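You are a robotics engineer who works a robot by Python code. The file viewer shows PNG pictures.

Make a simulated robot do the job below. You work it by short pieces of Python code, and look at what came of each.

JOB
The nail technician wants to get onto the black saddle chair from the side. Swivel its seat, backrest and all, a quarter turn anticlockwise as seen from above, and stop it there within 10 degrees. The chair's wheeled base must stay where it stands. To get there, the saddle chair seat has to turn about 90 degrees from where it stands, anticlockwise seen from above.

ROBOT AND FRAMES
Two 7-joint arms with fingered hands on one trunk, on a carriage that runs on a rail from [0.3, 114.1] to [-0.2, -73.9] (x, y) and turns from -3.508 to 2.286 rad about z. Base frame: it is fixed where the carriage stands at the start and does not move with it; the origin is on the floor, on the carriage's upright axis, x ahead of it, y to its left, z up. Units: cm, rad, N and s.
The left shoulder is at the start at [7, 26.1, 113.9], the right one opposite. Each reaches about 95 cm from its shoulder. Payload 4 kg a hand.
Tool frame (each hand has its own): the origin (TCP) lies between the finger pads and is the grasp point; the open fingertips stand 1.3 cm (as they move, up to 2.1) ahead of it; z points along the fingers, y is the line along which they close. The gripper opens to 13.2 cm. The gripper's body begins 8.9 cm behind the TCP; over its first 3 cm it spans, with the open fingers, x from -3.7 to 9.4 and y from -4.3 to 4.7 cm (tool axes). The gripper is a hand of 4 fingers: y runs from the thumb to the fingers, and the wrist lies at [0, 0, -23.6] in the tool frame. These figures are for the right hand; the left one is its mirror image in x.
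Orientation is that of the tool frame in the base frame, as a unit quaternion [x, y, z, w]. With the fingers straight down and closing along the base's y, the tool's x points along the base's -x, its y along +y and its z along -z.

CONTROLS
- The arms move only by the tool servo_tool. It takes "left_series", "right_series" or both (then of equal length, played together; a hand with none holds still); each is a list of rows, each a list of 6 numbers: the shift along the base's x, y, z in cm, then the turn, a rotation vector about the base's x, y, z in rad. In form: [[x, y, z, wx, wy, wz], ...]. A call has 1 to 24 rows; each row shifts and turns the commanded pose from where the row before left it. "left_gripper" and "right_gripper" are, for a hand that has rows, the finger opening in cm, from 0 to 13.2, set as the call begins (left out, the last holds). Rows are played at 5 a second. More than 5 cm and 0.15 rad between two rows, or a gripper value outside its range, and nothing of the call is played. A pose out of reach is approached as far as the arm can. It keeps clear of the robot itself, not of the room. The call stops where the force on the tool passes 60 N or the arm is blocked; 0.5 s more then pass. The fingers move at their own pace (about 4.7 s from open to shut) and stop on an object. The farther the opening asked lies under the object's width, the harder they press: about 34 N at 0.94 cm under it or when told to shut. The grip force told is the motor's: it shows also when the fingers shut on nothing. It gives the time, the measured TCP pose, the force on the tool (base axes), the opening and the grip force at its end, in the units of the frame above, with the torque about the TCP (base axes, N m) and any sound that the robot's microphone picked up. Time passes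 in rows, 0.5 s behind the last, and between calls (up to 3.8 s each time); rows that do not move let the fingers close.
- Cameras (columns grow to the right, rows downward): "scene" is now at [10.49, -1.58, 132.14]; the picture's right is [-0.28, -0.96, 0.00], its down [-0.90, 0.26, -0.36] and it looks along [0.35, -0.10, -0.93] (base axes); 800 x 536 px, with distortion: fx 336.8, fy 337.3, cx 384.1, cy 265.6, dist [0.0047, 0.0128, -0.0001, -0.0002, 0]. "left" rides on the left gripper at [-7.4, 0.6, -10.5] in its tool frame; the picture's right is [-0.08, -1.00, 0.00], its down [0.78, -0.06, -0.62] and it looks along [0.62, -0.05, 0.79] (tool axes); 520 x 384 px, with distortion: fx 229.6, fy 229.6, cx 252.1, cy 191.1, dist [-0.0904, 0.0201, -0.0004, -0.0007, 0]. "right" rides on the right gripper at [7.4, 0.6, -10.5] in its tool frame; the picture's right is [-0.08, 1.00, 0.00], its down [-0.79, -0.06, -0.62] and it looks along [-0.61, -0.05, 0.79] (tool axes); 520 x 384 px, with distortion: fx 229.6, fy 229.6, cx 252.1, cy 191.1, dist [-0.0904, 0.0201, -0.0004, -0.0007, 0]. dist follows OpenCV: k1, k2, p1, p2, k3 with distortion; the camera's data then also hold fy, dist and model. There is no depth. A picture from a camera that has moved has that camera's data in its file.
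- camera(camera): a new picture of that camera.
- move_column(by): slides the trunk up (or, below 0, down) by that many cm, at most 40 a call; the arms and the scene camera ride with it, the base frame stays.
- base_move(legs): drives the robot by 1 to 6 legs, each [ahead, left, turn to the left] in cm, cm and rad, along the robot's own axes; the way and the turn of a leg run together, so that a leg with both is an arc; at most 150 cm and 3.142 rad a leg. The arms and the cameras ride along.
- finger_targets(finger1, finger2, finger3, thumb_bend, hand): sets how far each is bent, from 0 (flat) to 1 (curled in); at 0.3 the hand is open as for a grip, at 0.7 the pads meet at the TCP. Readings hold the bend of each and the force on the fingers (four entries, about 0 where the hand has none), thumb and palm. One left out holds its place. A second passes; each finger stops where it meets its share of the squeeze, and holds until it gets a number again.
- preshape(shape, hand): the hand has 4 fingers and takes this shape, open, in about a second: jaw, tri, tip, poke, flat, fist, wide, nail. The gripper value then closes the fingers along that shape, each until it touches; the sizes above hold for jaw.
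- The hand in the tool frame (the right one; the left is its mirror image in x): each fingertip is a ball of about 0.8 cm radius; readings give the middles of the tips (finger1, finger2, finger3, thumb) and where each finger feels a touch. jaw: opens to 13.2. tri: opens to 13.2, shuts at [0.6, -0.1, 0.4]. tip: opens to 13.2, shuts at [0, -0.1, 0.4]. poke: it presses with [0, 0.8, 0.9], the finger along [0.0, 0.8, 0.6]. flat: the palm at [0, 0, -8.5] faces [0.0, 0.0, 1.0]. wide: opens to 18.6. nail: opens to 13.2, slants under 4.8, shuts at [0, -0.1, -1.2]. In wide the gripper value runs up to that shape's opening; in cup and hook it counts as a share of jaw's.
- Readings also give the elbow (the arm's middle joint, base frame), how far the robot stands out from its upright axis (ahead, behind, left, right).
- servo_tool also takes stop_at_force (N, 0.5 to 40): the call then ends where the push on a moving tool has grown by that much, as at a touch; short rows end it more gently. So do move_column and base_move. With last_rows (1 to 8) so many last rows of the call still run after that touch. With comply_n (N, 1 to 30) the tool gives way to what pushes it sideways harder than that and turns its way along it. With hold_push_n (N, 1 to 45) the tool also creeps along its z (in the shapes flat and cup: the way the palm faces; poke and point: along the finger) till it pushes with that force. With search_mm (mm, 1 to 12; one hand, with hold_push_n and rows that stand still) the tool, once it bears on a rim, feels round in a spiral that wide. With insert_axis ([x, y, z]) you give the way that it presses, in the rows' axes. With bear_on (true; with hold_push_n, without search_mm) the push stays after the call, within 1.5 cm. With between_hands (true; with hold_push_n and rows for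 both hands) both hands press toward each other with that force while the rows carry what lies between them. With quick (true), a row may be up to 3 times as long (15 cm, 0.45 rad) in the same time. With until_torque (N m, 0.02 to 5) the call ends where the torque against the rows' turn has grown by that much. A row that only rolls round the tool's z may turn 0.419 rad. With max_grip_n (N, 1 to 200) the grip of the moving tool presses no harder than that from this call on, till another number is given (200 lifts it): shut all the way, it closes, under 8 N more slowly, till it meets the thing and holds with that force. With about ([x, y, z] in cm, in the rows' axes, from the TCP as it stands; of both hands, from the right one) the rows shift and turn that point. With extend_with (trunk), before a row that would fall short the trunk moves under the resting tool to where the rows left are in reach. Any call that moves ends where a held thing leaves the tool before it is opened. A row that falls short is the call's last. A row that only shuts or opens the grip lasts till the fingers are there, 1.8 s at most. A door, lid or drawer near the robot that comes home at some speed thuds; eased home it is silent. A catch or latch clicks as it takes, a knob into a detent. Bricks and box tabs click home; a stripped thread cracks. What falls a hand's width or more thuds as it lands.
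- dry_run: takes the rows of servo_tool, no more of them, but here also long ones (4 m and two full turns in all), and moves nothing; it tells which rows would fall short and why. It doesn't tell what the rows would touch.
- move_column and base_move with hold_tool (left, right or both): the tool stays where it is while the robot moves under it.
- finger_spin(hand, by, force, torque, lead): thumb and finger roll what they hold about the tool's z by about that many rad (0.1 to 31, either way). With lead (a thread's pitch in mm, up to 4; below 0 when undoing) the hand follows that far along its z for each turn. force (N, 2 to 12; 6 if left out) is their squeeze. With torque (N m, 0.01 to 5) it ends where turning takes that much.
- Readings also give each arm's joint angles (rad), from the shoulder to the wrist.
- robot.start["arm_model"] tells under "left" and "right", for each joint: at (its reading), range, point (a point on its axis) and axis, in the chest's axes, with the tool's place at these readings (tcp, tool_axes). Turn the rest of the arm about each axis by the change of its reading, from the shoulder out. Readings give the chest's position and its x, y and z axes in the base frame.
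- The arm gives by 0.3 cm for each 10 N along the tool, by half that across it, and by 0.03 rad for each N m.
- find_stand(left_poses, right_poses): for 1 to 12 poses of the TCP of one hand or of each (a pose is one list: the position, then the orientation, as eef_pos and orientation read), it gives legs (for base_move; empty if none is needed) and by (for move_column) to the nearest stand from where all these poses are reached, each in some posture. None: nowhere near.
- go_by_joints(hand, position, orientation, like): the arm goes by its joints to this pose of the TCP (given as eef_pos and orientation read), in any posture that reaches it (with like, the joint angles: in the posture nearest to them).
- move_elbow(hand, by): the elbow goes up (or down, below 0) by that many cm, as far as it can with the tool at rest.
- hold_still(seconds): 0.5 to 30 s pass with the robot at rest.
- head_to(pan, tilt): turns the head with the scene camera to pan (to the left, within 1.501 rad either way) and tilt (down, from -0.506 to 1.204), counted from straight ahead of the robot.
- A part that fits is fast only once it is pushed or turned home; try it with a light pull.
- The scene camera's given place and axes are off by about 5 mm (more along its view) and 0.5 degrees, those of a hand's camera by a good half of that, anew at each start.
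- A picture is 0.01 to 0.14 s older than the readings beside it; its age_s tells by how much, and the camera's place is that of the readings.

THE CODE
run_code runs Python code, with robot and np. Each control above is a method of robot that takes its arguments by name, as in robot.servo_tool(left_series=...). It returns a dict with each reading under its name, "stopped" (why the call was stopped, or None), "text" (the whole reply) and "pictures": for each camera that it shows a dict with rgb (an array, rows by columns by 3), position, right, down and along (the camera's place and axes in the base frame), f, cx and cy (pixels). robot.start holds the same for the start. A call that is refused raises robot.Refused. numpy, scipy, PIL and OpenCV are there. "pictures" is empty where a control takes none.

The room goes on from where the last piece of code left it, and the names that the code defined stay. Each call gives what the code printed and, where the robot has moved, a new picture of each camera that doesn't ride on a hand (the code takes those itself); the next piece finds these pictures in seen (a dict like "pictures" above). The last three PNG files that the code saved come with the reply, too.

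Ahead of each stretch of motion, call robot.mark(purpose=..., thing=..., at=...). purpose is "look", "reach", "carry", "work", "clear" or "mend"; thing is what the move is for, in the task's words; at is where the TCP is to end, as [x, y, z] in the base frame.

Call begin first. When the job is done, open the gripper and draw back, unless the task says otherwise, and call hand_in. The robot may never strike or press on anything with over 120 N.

Request:
begin()

```text
The code runs in /workdir/runs/start0.
time_s: 0.0
left_eef_pos: [40.81, -3.59, 70.95]
left_orientation: [-0.001, 1.0, 0.001, 0.001]
left_wrist_force: [0.7, -0.3, 0.4]
left_moment: [-0.03, 0.01, 0.01]
left_grip_width: 13.2
left_finger_force: 0.1
left_shape: jaw
left_bend: [0.3, 0.3, 0.3, 0.3]
left_finger forces: [0.0, 0.0, 0.0, 0.0, 0.1, 0.1]
left_fingertips: [[-2.28, 7.39, 0.53], [-0.04, 7.36, 0.49], [2.26, 7.39, 0.52], [-0.03, -7.53, 0.39]]
left_joint angles: [1.101, 0.176, -1.543, 1.618, -2.037, 1.536, -0.127]
left_elbow: [40.1, 29.53, 97.24]
right_eef_pos: [44.04, -39.95, 79.77]
right_orientation: [0.0, 1.0, 0.0, -0.001]
right_wrist_force: [0.3, -0.3, -0.3]
right_moment: [0.04, 0.0, 0.01]
right_grip_width: 13.2
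right_finger_force: 0.0
right_shape: jaw
right_bend: [0.3, 0.3, 0.3, 0.3]
right_finger forces: [0.1, 0.0, 0.1, 0.1, 0.0, 0.1]
right_fingertips: [[2.32, 7.34, 0.45], [-0.04, 7.4, 0.54], [-2.27, 7.39, 0.58], [0.03, -7.61, 0.39]]
right_joint angles: [0.646, 1.264, -0.885, 2.29, 1.248, -1.574, -0.637]
right_elbow: [16.89, -61.08, 103.95]
trunk travel left (down, up): [-61.6, 32.4]
robot x, y, heading: [-0.03, -0.03, 0.001]
stands out: [51.3, 21.9, 135.1, 95.0]
chest position: [-0.05, -0.01, 113.94]
chest axes: [[1.0, 0.0, 0.0], [0.0, 1.0, 0.0], [0.0, 0.0, 1.0]]
head pan, tilt: [-0.281, 1.201]
at 0 s; pictures: scene
```

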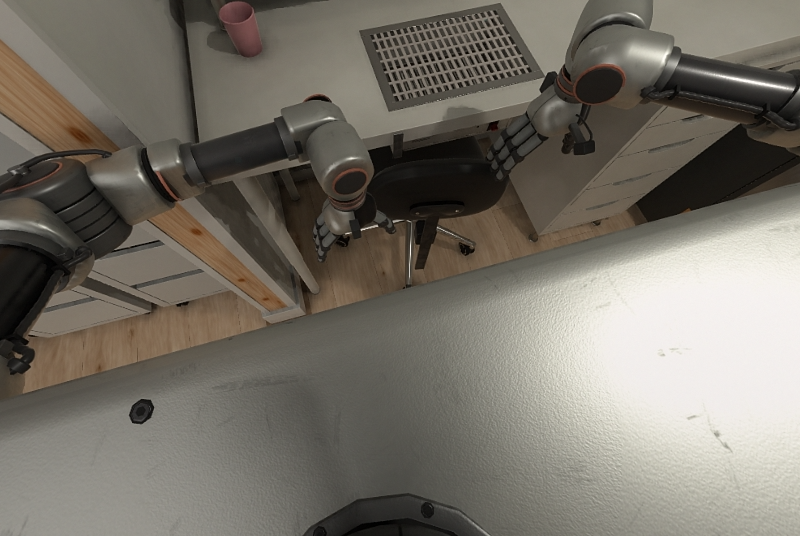

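```python
from PIL import Image
print(robot.start.keys())
print(robot.start['arm_model'])
def save(p,name,s=1):
    im=Image.fromarray(p['rgb'].astype(np.uint8))
    if s!=1: im=im.resize((int(im.width*s),int(im.height*s)),Image.LANCZOS)
    im.save(name)
P0={}
for c in ['scene','left','right']:
    r=robot.camera(camera=c)
    p=r['pictures'][c];P0[c]=p
    print({k:v for k,v in p.items() if k!='rgb'})
    save(p,c+'0.png',2)
```

```text
dict_keys(['stopped', 'text', 'time_s', 'left_eef_pos', 'left_orientation', 'left_wrist_force', 'left_moment', 'left_grip_width', 'left_finger_force', 'left_shape', 'left_bend', 'left_finger forces', 'left_fingertips', 'left_joint angles', 'left_elbow', 'right_eef_pos', 'right_orientation', 'right_wrist_force', 'right_moment', 'right_grip_width', 'right_finger_force', 'right_shape', 'right_bend', 'right_finger forces', 'right_fingertips', 'right_joint angles', 'right_elbow', 'trunk travel left (down, up)', 'robot x, y, heading', 'stands out', 'chest position', 'chest axes', 'head pan, tilt', 'pictures', 'arm_model'])
{'left': {'at': [1.10078, 0.17575, -1.5427, 1.61705, -2.0368, 1.53641, -0.12706], 'range': [[-1.15192, 2.96706], [-0.40143, 2.56563], [-2.56563, 2.56563], [0.03491, 2.51327], [-2.86234, 2.86234], [-2.00713, 2.00713], [-3.00197, 3.00197]], 'point': [[7.0, 18.79, 0.0], [7.0, 26.1, 0.0], [16.81, 28.06, -4.98], [40.24, 29.53, -16.78], [44.36, 19.46, -18.54], [40.81, -3.64, -19.3], [40.82, -3.65, -24.8]], 'axis': [[0.0, -1.0, 0.0], [0.4529, 0.0, 0.8916], [-0.8779, -0.1749, 0.4459], [-0.4483, -0.0276, -0.8935], [-0.1278, 0.9912, 0.0335], [0.9918, 0.1278, 0.0013], [-0.0014, 0.0008, 1.0]], 'slides': [False, False, False, False, False, False, False], 'tcp': [40.84, -3.66, -42.93], 'tool_axes': [[-1.0, -0.0011, -0.0014], [-0.001, 1.0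, -0.0008], [0.0014, -0.0008, -1.0]]}, 'right': {'at': [0.64647, 1.26344, -0.88436, 2.29057, 1.24739, -1.57499, -0.63652], 'range': [[-1.15192, 2.96706], [-0.40143, 2.56563], [-2.56563, 2.56563], [0.03491, 2.51327], [-2.86234, 2.86234], [-2.00713, 2.00713], [-3.00197, 3.00197]], 'point': [[7.0, -18.79, 0.0], [7.0, -26.1, 0.0], [9.04, -36.76, -2.7], [16.77, -60.88, -9.65], [25.44, -54.14, -10.6], [44.0, -39.92, -10.52], [44.0, -39.92, -16.02]], 'axis': [[0.0, -1.0, 0.0], [-0.7983, 0.0, -0.6023], [0.1822, -0.9531, -0.2415], [0.2536, -0.1918, 0.9481], [0.5942, 0.8043, 0.0037], [0.8043, -0.5942, -0.0001], [-0.0003, -0.0003, -1.0]], 'slides': [False, False, False, False, False, False, False], 'tcp': [43.99, -39.93, -34.16], 'tool_axes': [[-1.0, -0.0002, 0.0003], [-0.0002, 1.0, -0.0003], [-0.0003, -0.0003, -1.0]]}}
{'position': array([ 10.49,  -1.58, 132.14]), 'right': array([-0.2767, -0.961 ,  0.    ]), 'down': array([-0.8957,  0.2579, -0.3624]), 'along': array([ 0.3482, -0.1003, -0.932 ]), 'f': 336.8, 'cx': 384.1, 'cy': 265.6, 'fy': 337.3, 'dist': array([ 0.0047,  0.0128, -0.0001, -0.0002,  0.    ]), 'model': 'radial', 'age_s': 0.038}
{'position': array([48.34, -3.23, 81.44]), 'right': array([ 0.0786, -0.9969,  0.0012]), 'down': array([-0.7858, -0.0612,  0.6155]), 'along': array([-0.6136, -0.0493, -0.7882]), 'f': 229.6, 'cx': 252.1, 'cy': 191.1, 'fy': 229.6, 'dist': array([-0.0904,  0.0201, -0.0004, -0.0007,  0.    ]), 'model': 'radial', 'age_s': 0.035}
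{'position': array([ 36.55, -39.41,  90.1 ]), 'right': array([ 7.610e-02,  9.971e-01, -4.000e-04]), 'down': array([ 0.7852, -0.0596,  0.6163]), 'along': array([ 0.6144, -0.0472, -0.7876]), 'f': 229.6, 'cx': 252.1, 'cy': 191.1, 'fy': 229.6, 'dist': array([-0.0904,  0.0201, -0.0004, -0.0007,  0.    ]), 'model': 'radial', 'age_s': 0.044}
at 0 s; pictures: scene0.png, left0.png, right0.png
```

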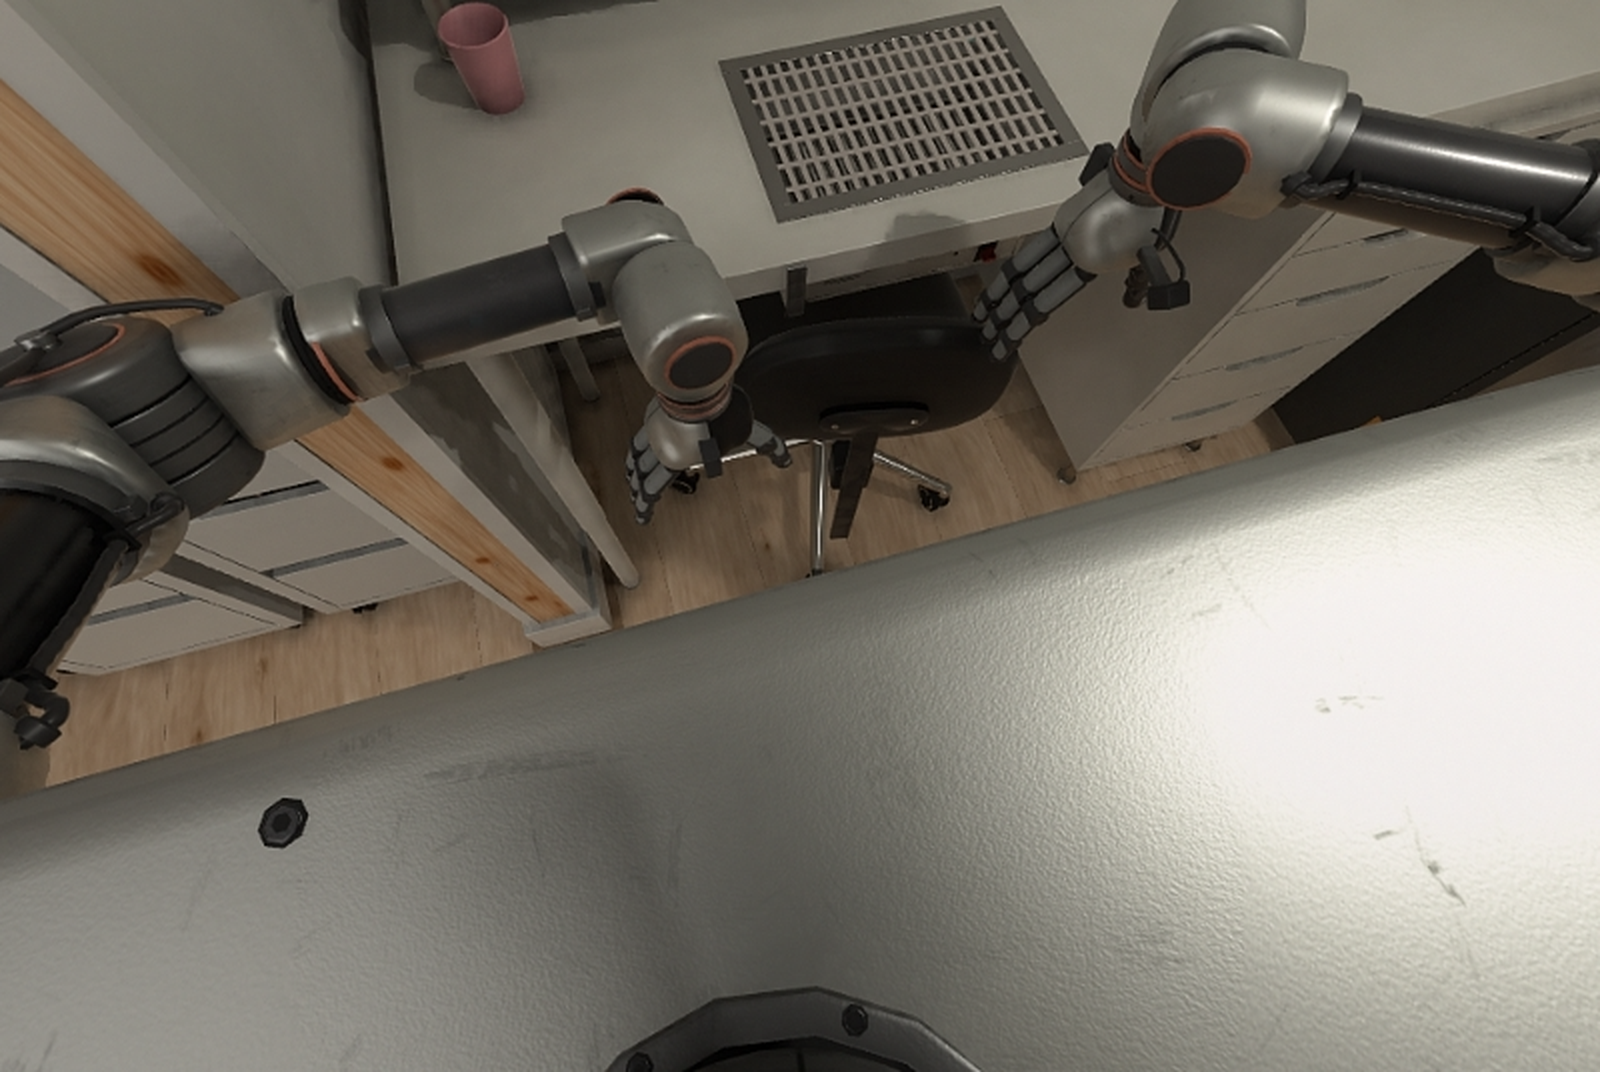

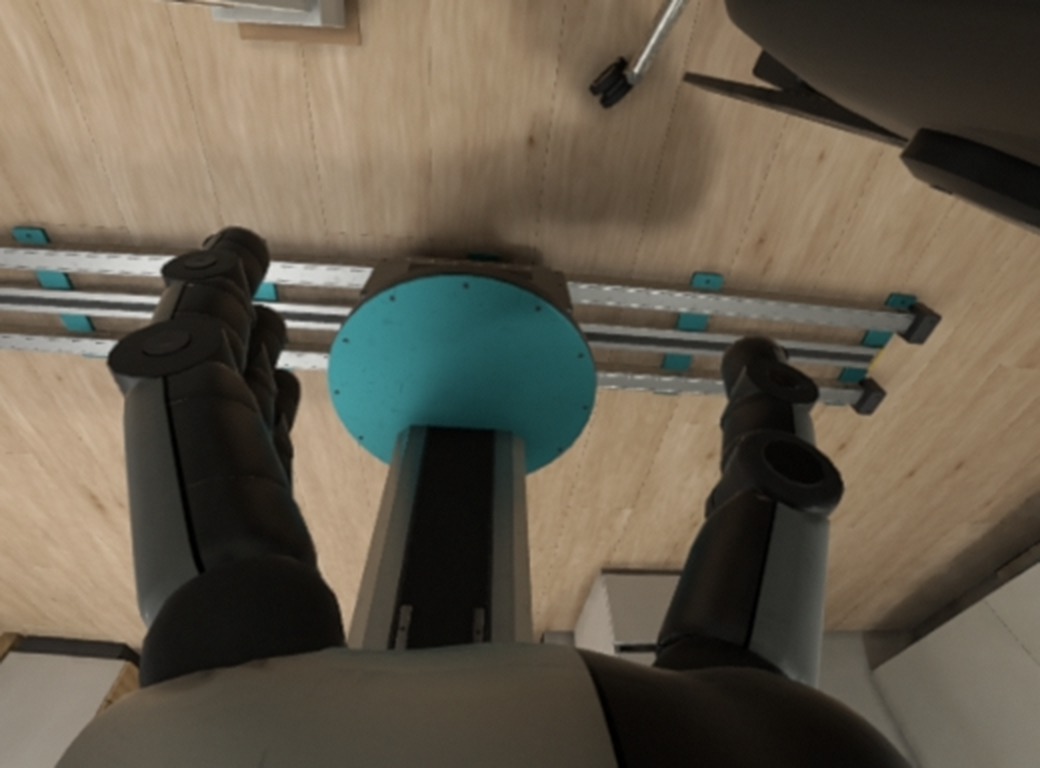

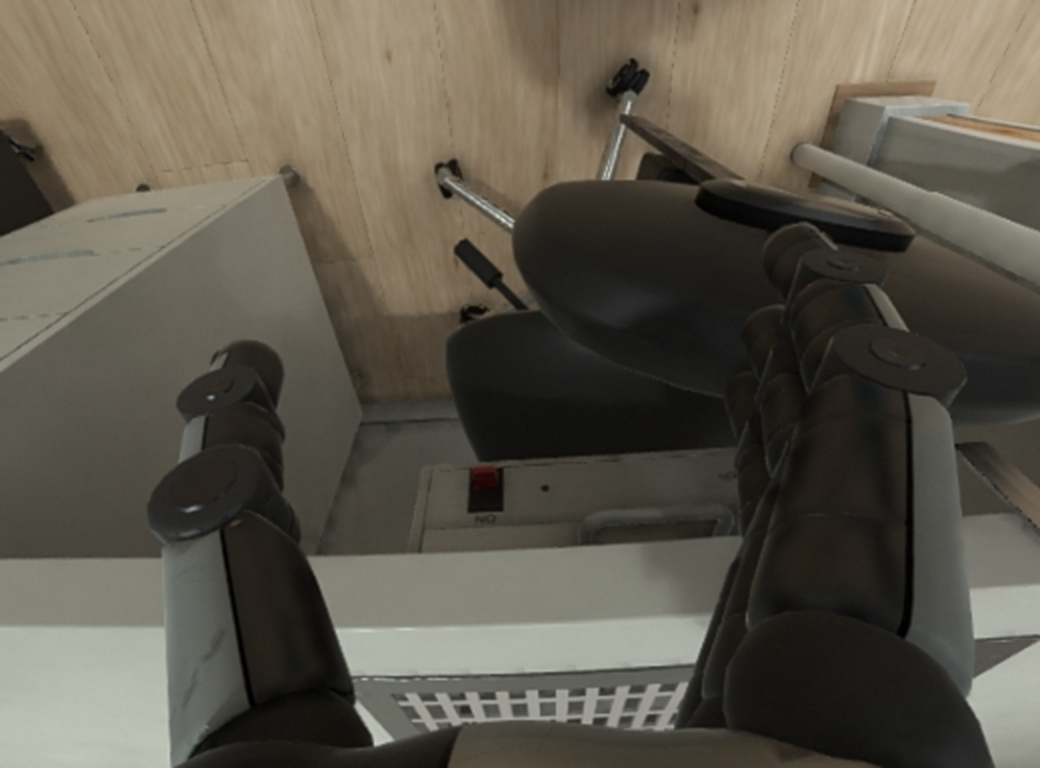

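```python
import cv2
def crop(p,box,s,name,gamma=0.6,grid=20):
    x0,y0,x1,y1=box
    a=p['rgb'].astype(np.float32)/255
    a=(a**gamma*255).astype(np.uint8)[y0:y1,x0:x1]
    a=cv2.resize(a,None,fx=s,fy=s,interpolation=cv2.INTER_CUBIC)
    a=np.ascontiguousarray(a)
    if grid:
        for x in range((x0//grid+1)*grid,x1,grid):
            X=int((x-x0+0.5)*s); cv2.line(a,(X,0),(X,8),(255,255,0),1); cv2.putText(a,str(x),(X-12,20),0,0.4,(255,255,0),1)
            for y in range((y0//grid+1)*grid,y1,grid):
                Y=int((y-y0+0.5)*s); cv2.circle(a,(X,Y),1,(255,255,0),-1)
        for y in range((y0//grid+1)*grid,y1,grid):
            Y=int((y-y0+0.5)*s); cv2.line(a,(0,Y),(8,Y),(255,255,0),1); cv2.putText(a,str(y),(10,Y+4),0,0.4,(255,255,0),1)
    Image.fromarray(a).save(name)
crop(P0['scene'],(310,90,570,300),5,'a.png')
crop(P0['right'],(190,10,520,290),4,'b.png')
crop(P0['left'],(270,0,520,140),5,'c.png')
```

```text
at 0 s; pictures: a.png, b.png, c.png
```

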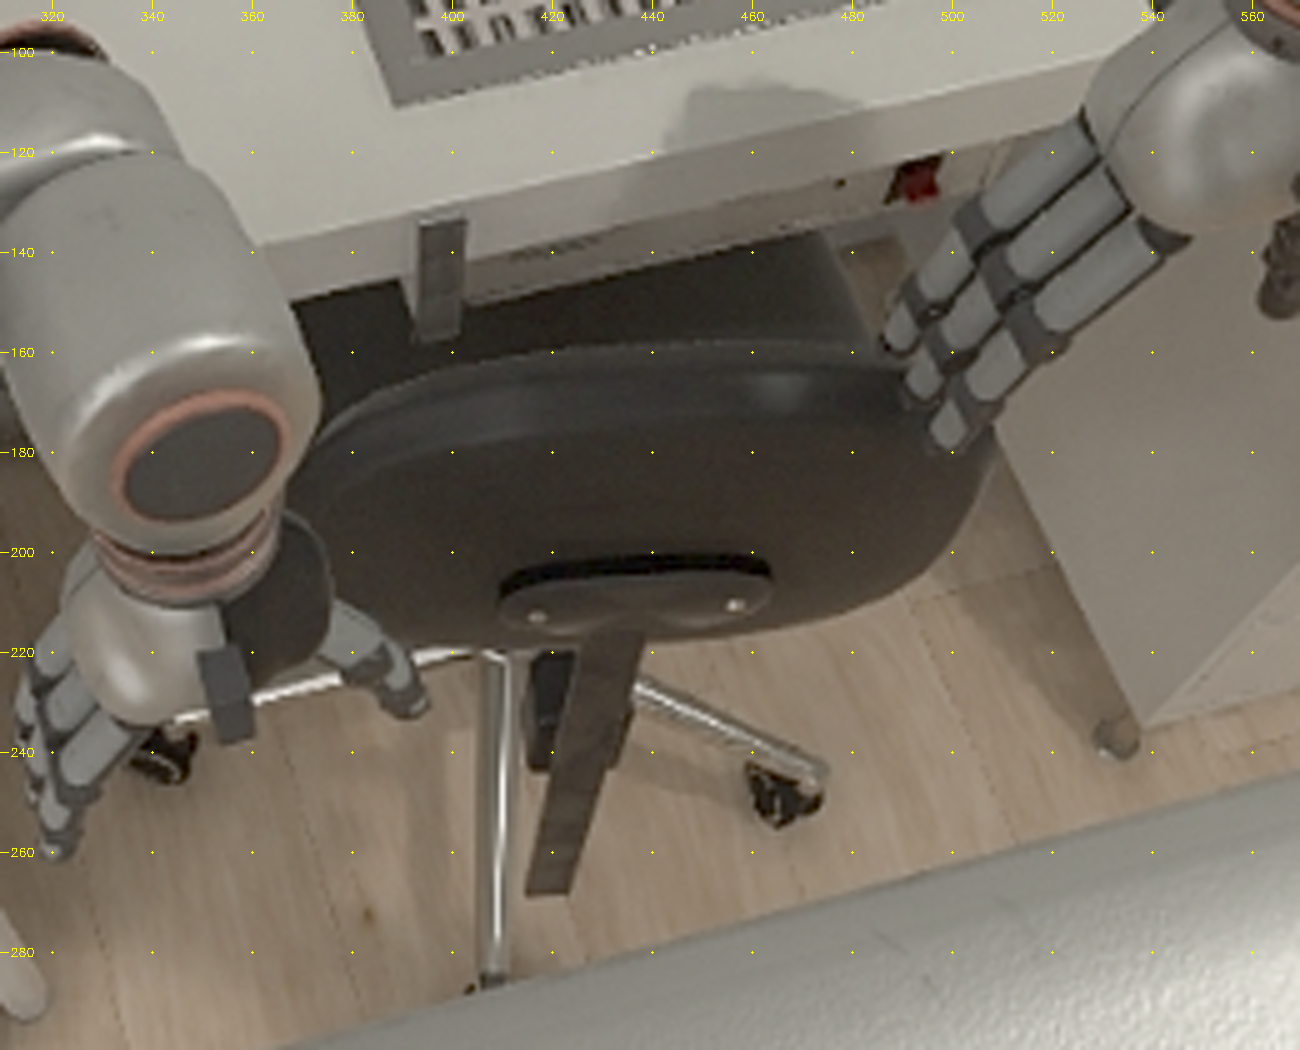

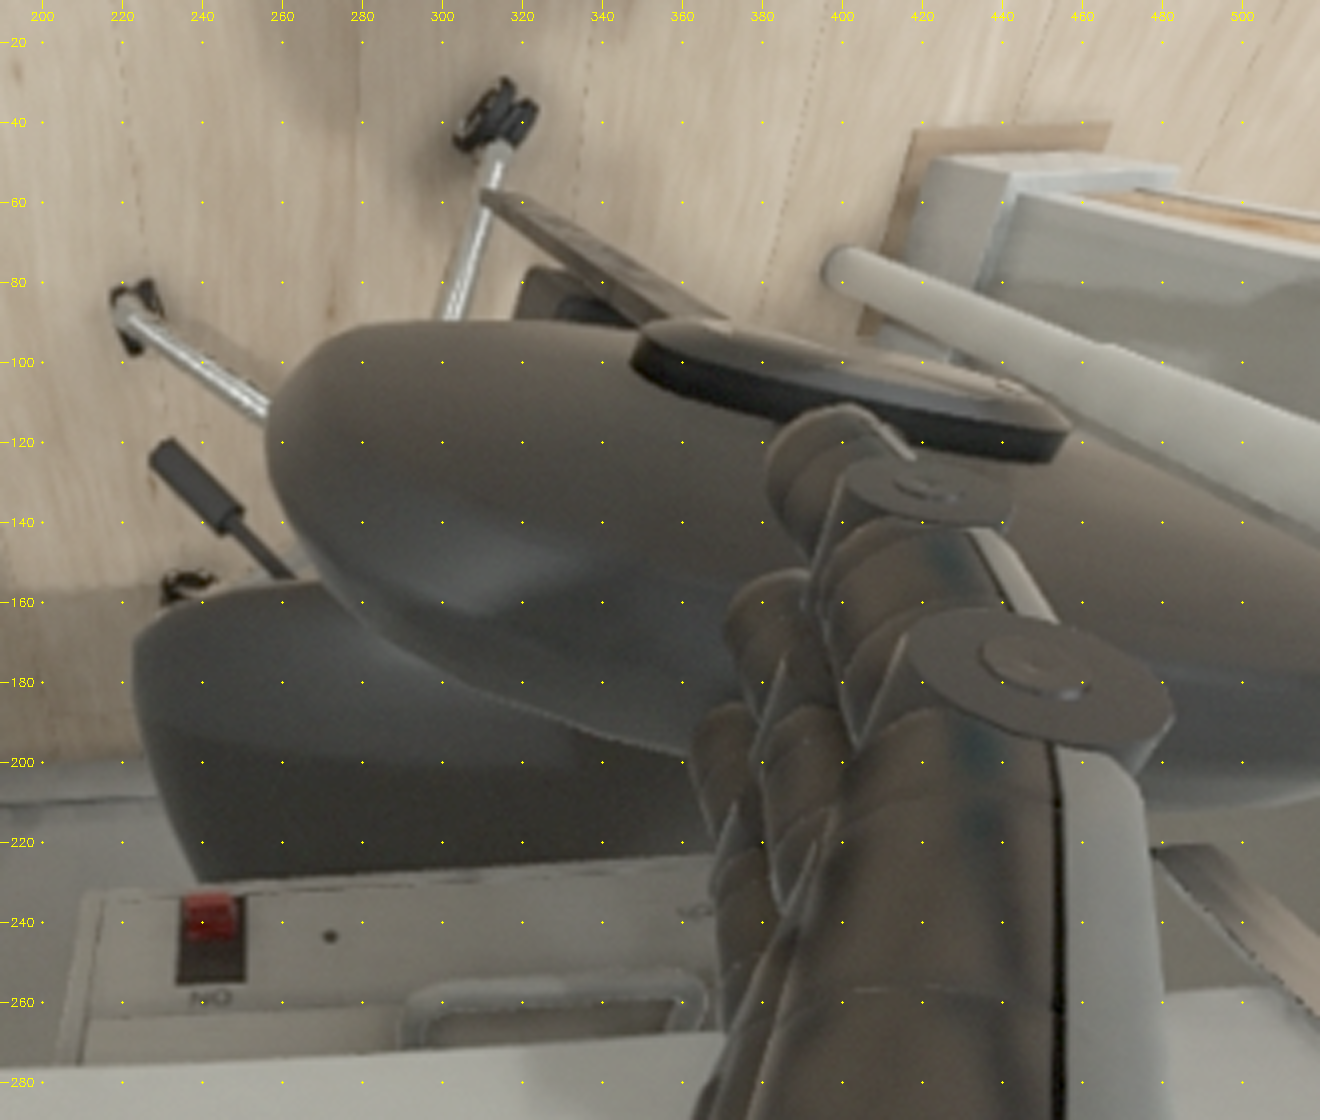

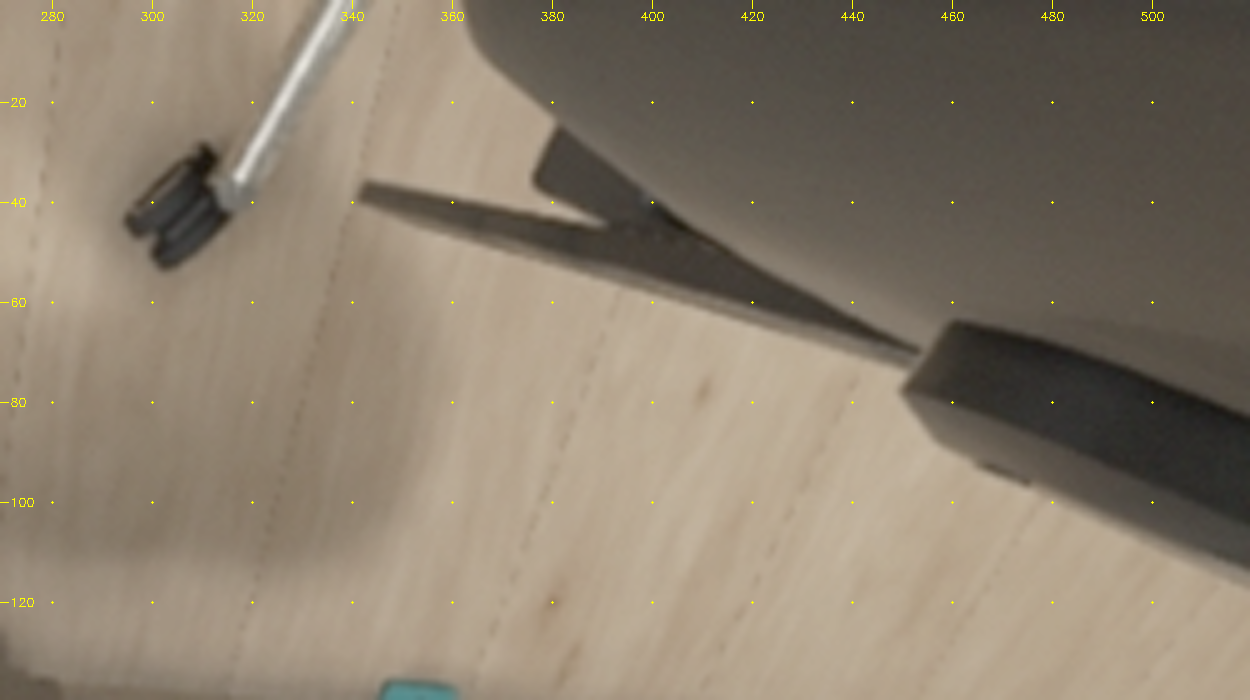

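```python
def K(p): return np.array([[p['f'],0,p['cx']],[0,p.get('fy',p['f']),p['cy']],[0,0,1]])
def Rm(p): return np.stack([p['right'],p['down'],p['along']],1)
def ray(p,uv):
    n=cv2.undistortPoints(np.array([[uv]],dtype=np.float64),K(p),np.array(p['dist'],float))[0,0]
    d=Rm(p)@np.array([n[0],n[1],1]); return np.array(p['position'],float),d/np.linalg.norm(d)
def proj(p,X):
    X=np.atleast_2d(np.array(X,float)); c=(X-p['position'])@Rm(p)
    return cv2.projectPoints(c,np.zeros(3),np.zeros(3),K(p),np.array(p['dist'],float))[0][:,0]
def tri(*obs):
    A=np.zeros((3,3));b=np.zeros(3);rs=[]
    for p,uv in obs:
        o,d=ray(p,uv);M=np.eye(3)-np.outer(d,d);A+=M;b+=M@o;rs.append((o,M))
    X=np.linalg.solve(A,b)
    return X.round(1),[round(float(np.linalg.norm(M@(X-o))),2) for o,M in rs]
def onz(p,uv,z,ax=2):
    o,d=ray(p,uv);return (o+d*(z-o[ax])/d[ax]).round(1)
S,Lc,Rc=P0['scene'],P0['left'],P0['right']
print('leg near',tri((S,(408,285)),(Rc,(314,47)),(Lc,(316,38))))
print('leg right',tri((S,(473,244)),(Rc,(221,86))))
print('post bottom R',tri((S,(423.5,268.5)),(Rc,(310,58))))
print('post bottom L',tri((S,(414.5,268)),(Rc,(320,58)),(Lc,(342,37))))
print('plate R',tri((S,(464,206)),(Rc,(349,94))))
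print('plate L',tri((S,(409.5,210)),(Rc,(457,117)),(Lc,(450,78))))
print('screw L',tri((S,(417,213)),(Rc,(441,106)),(Lc,(470,94))))
print('switch',tri((S,(493,126)),(Rc,(242,238))))
print('dot',tri((S,(477.5,126)),(Rc,(272,243.5))))
print('cab wheel',tri((S,(533,237)),(Rc,(145,88))))
print('cab corner',tri((S,(538,234.5)),(Rc,(140,88))))
print('desk leg',tri((S,(314,291)),(Rc,(398,77))))
print('bracket',tri((S,(401.5,157)),(Rc,(477,222))),tri((S,(392.5,158)),(Rc,(492,220.5))))
print('grille corner',tri((S,(544,77)),(Rc,(172,339))))
for z in (8,10,12):
    print(z,[onz(S,uv,z) for uv in [(408,285),(473,244),(340,234),(409,220)]])
```

```text
leg near (array([ 45.5, -21. ,   9.9]), [0.53, 0.75, 0.43])
leg right (array([ 54.1, -50.6,  12.2]), [0.35, 0.35])
post bottom R (array([ 45.6, -25.5,  25.7]), [0.02, 0.02])
post bottom L (array([ 46.7, -22.8,  24.5]), [0.32, 0.77, 0.49])
plate R (array([ 43.7, -30. ,  66.2]), [0.25, 0.25])
plate L (array([ 46.5, -17.2,  65.8]), [0.69, 0.34, 0.56])
screw L (array([ 45.6, -19.2,  65.5]), [0.25, 0.28, 0.27])
switch (array([ 60.4, -42.7,  69.8]), [0.13, 0.13])
dot (array([ 60.8, -38.7,  70.7]), [0.1, 0.1])
cab wheel (array([ 53.9, -80.3,   2.3]), [0.06, 0.06])
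cab corner (array([ 52.8, -79.8,   7.2]), [0.06, 0.06])
desk leg (array([57.7, 15. , -2.1]), [0.17, 0.17])
bracket (array([ 53.9, -17.9,  75.2]), [0.02, 0.02]) (array([ 54.2, -16. ,  75. ]), [0.12, 0.12])
grille corner (array([ 58.7, -48.5,  82.8]), [0.13, 0.13])
8 [array([ 46.6, -21.6,   8. ]), array([ 55.9, -52.2,   8. ]), array([75.2, -1.4,  8. ]), array([ 73.6, -30.6,   8. ])]
10 [array([ 46. , -21.3,  10. ]), array([ 55.2, -51.4,  10. ]), array([74.2, -1.4, 10. ]), array([ 72.6, -30.1,  10. ])]
12 [array([ 45.4, -21. ,  12. ]), array([ 54.4, -50.5,  12. ]), array([73.1, -1.4, 12. ]), array([ 71.6, -29.6,  12. ])]
at 0 s; pictures: none, as the robot has not moved
```

```python
def plane(p,a,b):
    o,d1=ray(p,a);_,d2=ray(p,b);n=np.cross(d1,d2);n/=np.linalg.norm(n);return o,n
def online(pl,p,uv):
    o,d=ray(p,uv);return (o+d*((pl[0]-o)@pl[1])/(d@pl[1])).round(1)
top=plane(S,(362,138.5),(528,101)); bot=plane(S,(368,150),(523,113))
print('desk top edge',[online(top,Rc,uv) for uv in [(5,313),(175,314),(350,311),(510,305)]])
print('desk bottom edge',[online(bot,Rc,uv) for uv in [(5,279),(195,276),(365,268),(500,257)]])
fb=plane(S,(404,150.5),(474,135.5))
print('fan box bottom front',[online(fb,Rc,uv) for uv in [(210,232),(240,230),(365,223)]])
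from scipy.optimize import least_squares
sil={'scene':[(373,175),(380,169.5),(390,165),(400,162),(420,159),(440,157.6),(460,157.4),(480,158),(508,180),(504,190),(498,200),(490,206.5),(480,211),(460,216),(440,218),(415,219.3),(392,219)],
'right':[(255.6,120),(258,109),(264,100),(275,92.7),(290,89.8),(310,89.3),(335,90.5),(460,115.5),(490,130),(518,145),(258,133),(265,146),(280,164),(300,177),(320,185),(340,191.5),(360,198),(480,212),(500,211.5),(518,208)],
'left':[(362,1),(363,6),(367,12),(380,23),(400,39),(420,51.5),(440,62),(452,68.5)]}
def model(q,nu=120,nv=25):
    cx,cy,cz,yaw,tilt,a,b,t,n,m,k=q
    u=np.linspace(0,2*np.pi,nu,endpoint=False)[:,None];v=np.linspace(-np.pi/2,np.pi/2,nv)[None]
    sp=lambda x,e:np.sign(x)*np.abs(x)**(2/e)
    Y=a*sp(np.cos(u),n)*sp(np.cos(v),m);Z=b*sp(np.sin(u),n)*sp(np.cos(v),m);X=t*sp(np.sin(v),m)+k*(Y/a)**2
    from scipy.spatial.transform import Rotation as R
    return R.from_euler('ZY',[yaw,tilt]).apply(np.stack([X,Y,Z],-1).reshape(-1,3))+[cx,cy,cz]
from scipy.spatial.transform import Rotation as R
from scipy.spatial import ConvexHull
def silres(M,p,pts):
    o=np.array(p['position']);c=M.mean(0)-o;c/=np.linalg.norm(c)
    e1=np.cross(c,[0,0,1.]);e1/=np.linalg.norm(e1);e2=np.cross(c,e1)
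    D=M-o;uv=np.stack([D@e1,D@e2],1)/(D@c)[:,None]
    h=ConvexHull(uv).equations
    ds=np.array([ray(p,x)[1] for x in pts]);w=np.stack([ds@e1,ds@e2],1)/(ds@c)[:,None]
    return (w@h[:,:2].T+h[:,2]).max(1)*np.linalg.norm(M.mean(0)-o)
q0=np.array([49,-24.5,66,-0.22,0,17,9,2.5,2.5,3,0.3])
def res(q):
    M=model(q)
    return np.concatenate([silres(M,P0[c],sil[c]) for c in sil]+[(q-q0)*np.array([.02,.02,.1,1,1,.02,.02,.1,.1,.1,.1])])
s=least_squares(res,q0,diff_step=1e-3);qb=s.x;print(qb.round(2),np.abs(s.fun).max(),s.fun.std())
M=model(qb);print(M.min(0),M.max(0))
ims=[]
for c in ['scene','right','left']:
    p=P0[c];a=((p['rgb']/255.)**0.6*255).astype(np.uint8);a=cv2.resize(a,None,fx=2,fy=2)
    Mv=M[((M-p['position'])@p['along'])/np.linalg.norm(M-p['position'],axis=1)>0.5]
    for u in proj(p,Mv): cv2.circle(a,(int(u[0]*2+1),int(u[1]*2+1)),0,(0,255,0),-1)
    Image.fromarray(a).save(c+'_fit.png')
```

```text
desk top edge [array([ 54.1, -61.9,  82.5]), array([ 54.3, -46.8,  82.4]), array([ 54. , -33.5,  82.8]), array([ 53.4, -22.2,  83.5])]
desk bottom edge [array([ 54.9, -66.3,  78.8]), array([ 54.9, -46.1,  78.6]), array([ 54.7, -30.8,  78.8]), array([ 54.5, -18.3,  78.9])]
fan box bottom front [array([ 59.5, -46.9,  69.1]), array([ 60.2, -42.9,  68.4]), array([ 61.7, -24.7,  67.1])]
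[ 49.14 -24.43  66.91  -0.23  -0.07  15.66  10.14   3.95   2.76   2.62
  -0.51] 0.48033367007189215 0.14511356161136632
[ 43.10222844 -39.67350521  56.7932906 ] [54.64805725 -8.96513628 77.02698365]
at 0 s; pictures: scene_fit.png, right_fit.png, left_fit.png
```

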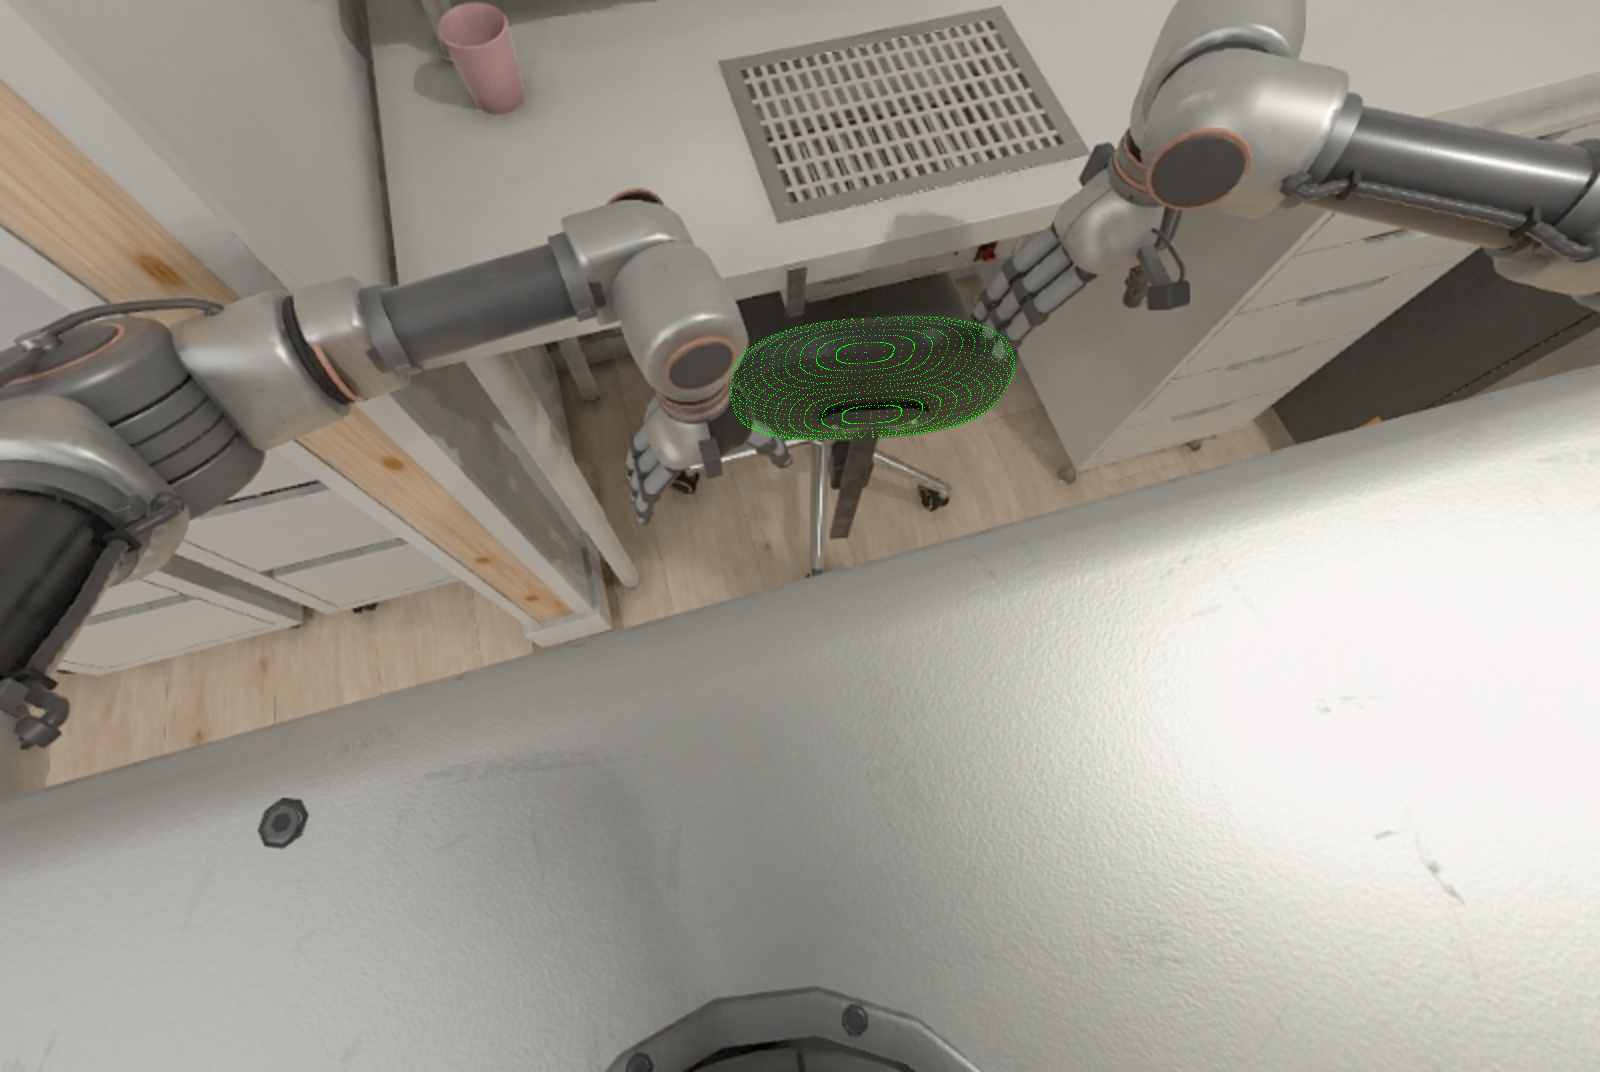

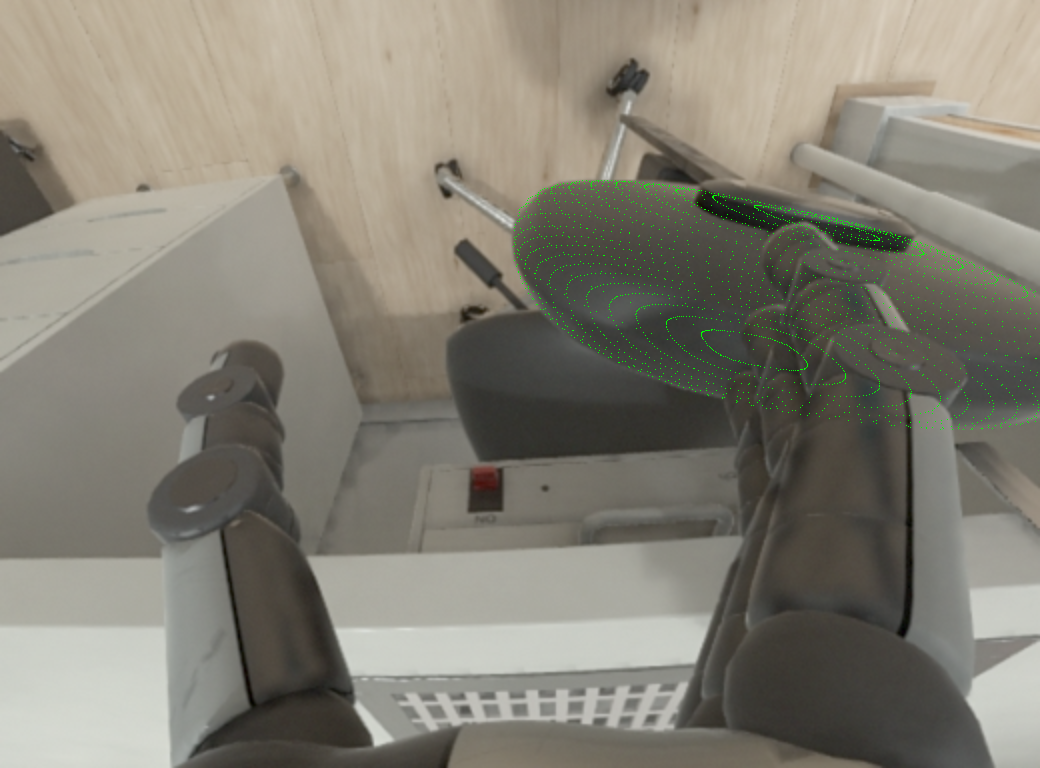

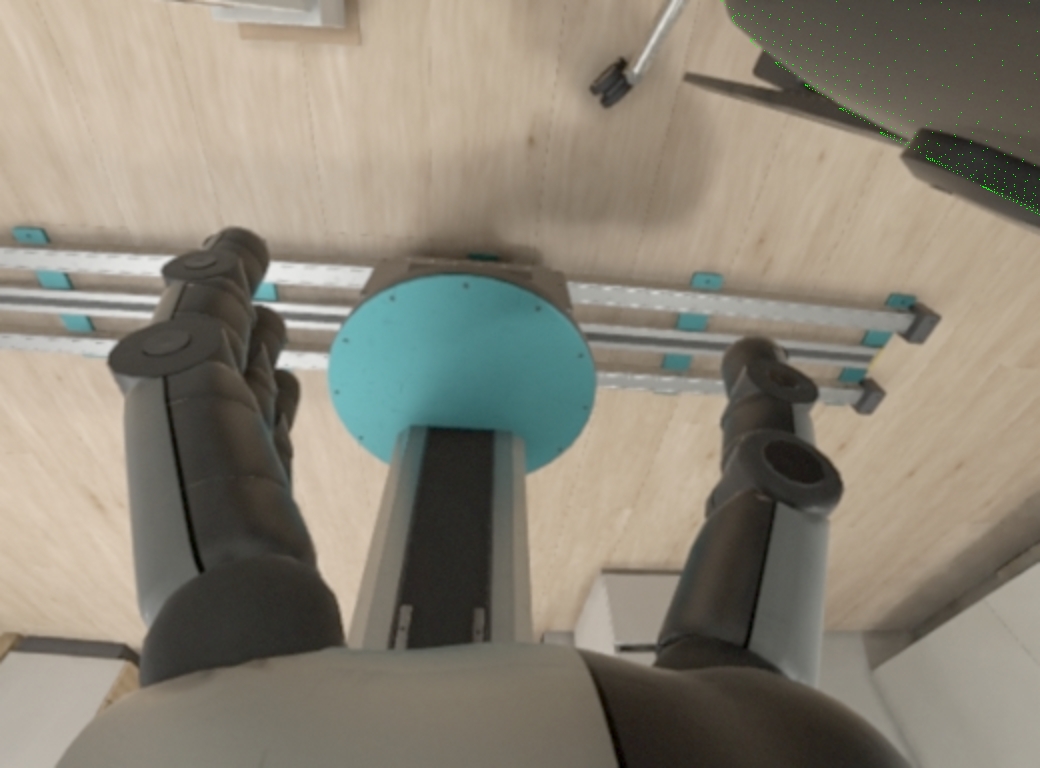

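```python
legobs=[(0,S,(408.7,223),0),(0,S,(408.6,250),0),(0,S,(408,285),1),(0,Rc,(302.5,88),0),(0,Rc,(313.7,47),1),(0,Lc,(338,1),0),(0,Lc,(316,38),1),
(1,S,(438,227),0),(1,S,(473,244),1),(1,Rc,(255,112),0),(1,Rc,(221,87),1),(-1,S,(346,233.5),0),(-1,S,(370,228),0),(-1,S,(400,221),0)]
def lres(q):
    cx,cy,ph,Rr,zt,sl=q;out=[]
    for k,p,uv,tip in legobs:
        a=ph+k*2*np.pi/5;T=np.array([cx+Rr*np.cos(a),cy+Rr*np.sin(a),zt]);H=np.array([cx,cy,zt+sl])
        o,d=ray(p,uv)
        if tip: out+=list(np.cross(T-o,d))
        else:
            n=np.cross(T-H,d);out.append((T-o)@n/np.linalg.norm(n))
    return np.array(out+[0.03*(sl-3)])
s=least_squares(lres,[70,-30,2.8,26,10,3]);print(s.x.round(2),s.fun.std());qleg=s.x
print('far wheel',onz(Rc,(236,156),4),'left wheel',onz(S,(342,240),3))
for k in range(5):
    a=qleg[2]+k*2*np.pi/5;print(k,(qleg[:2]+qleg[3]*np.array([np.cos(a),np.sin(a)])).round(1))
print('seat corner',[tri((S,(474,136)),(Rc,uv)) for uv in [(223,180),(228,200),(238,228)]])
print('fan box corner', onz(Rc,(210,232),60.7,0),onz(Rc,(204,275),60.7,0), onz(S,(390,146),60.7,0))
print('partition',tri((S,(305,315)),(Rc,(423,49))),onz(S,(263,318),8),onz(S,(300,305),8))
```

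```text
[ 71.34 -29.9    2.8   27.23  11.02   3.78] 0.3927247510854426
far wheel [ 84.3 -50.    4. ] left wheel [74.8 -1.5  3. ]
0 [ 45.7 -20.7]
1 [ 54.6 -51.4]
2 [ 86.6 -52.4]
3 [ 97.5 -22.3]
4 [72.2 -2.7]
seat corner [(array([ 67.6, -47. ,  52.3]), [4.09, 4.09]), (array([ 72.4, -48. ,  49.9]), [1.77, 1.77]), (array([ 68.4, -44.2,  59.2]), [0.92, 0.92])]
fan box corner [ 60.7 -47.3  68. ] [ 60.7 -47.   74.9] [ 60.7 -17.4  71.1]
partition (array([48. , 20.1,  0.5]), [0.21, 0.21]) [49.3 34.2  8. ] [50.3 20.   8. ]
at 0 s; pictures: none, as the robot has not moved
```

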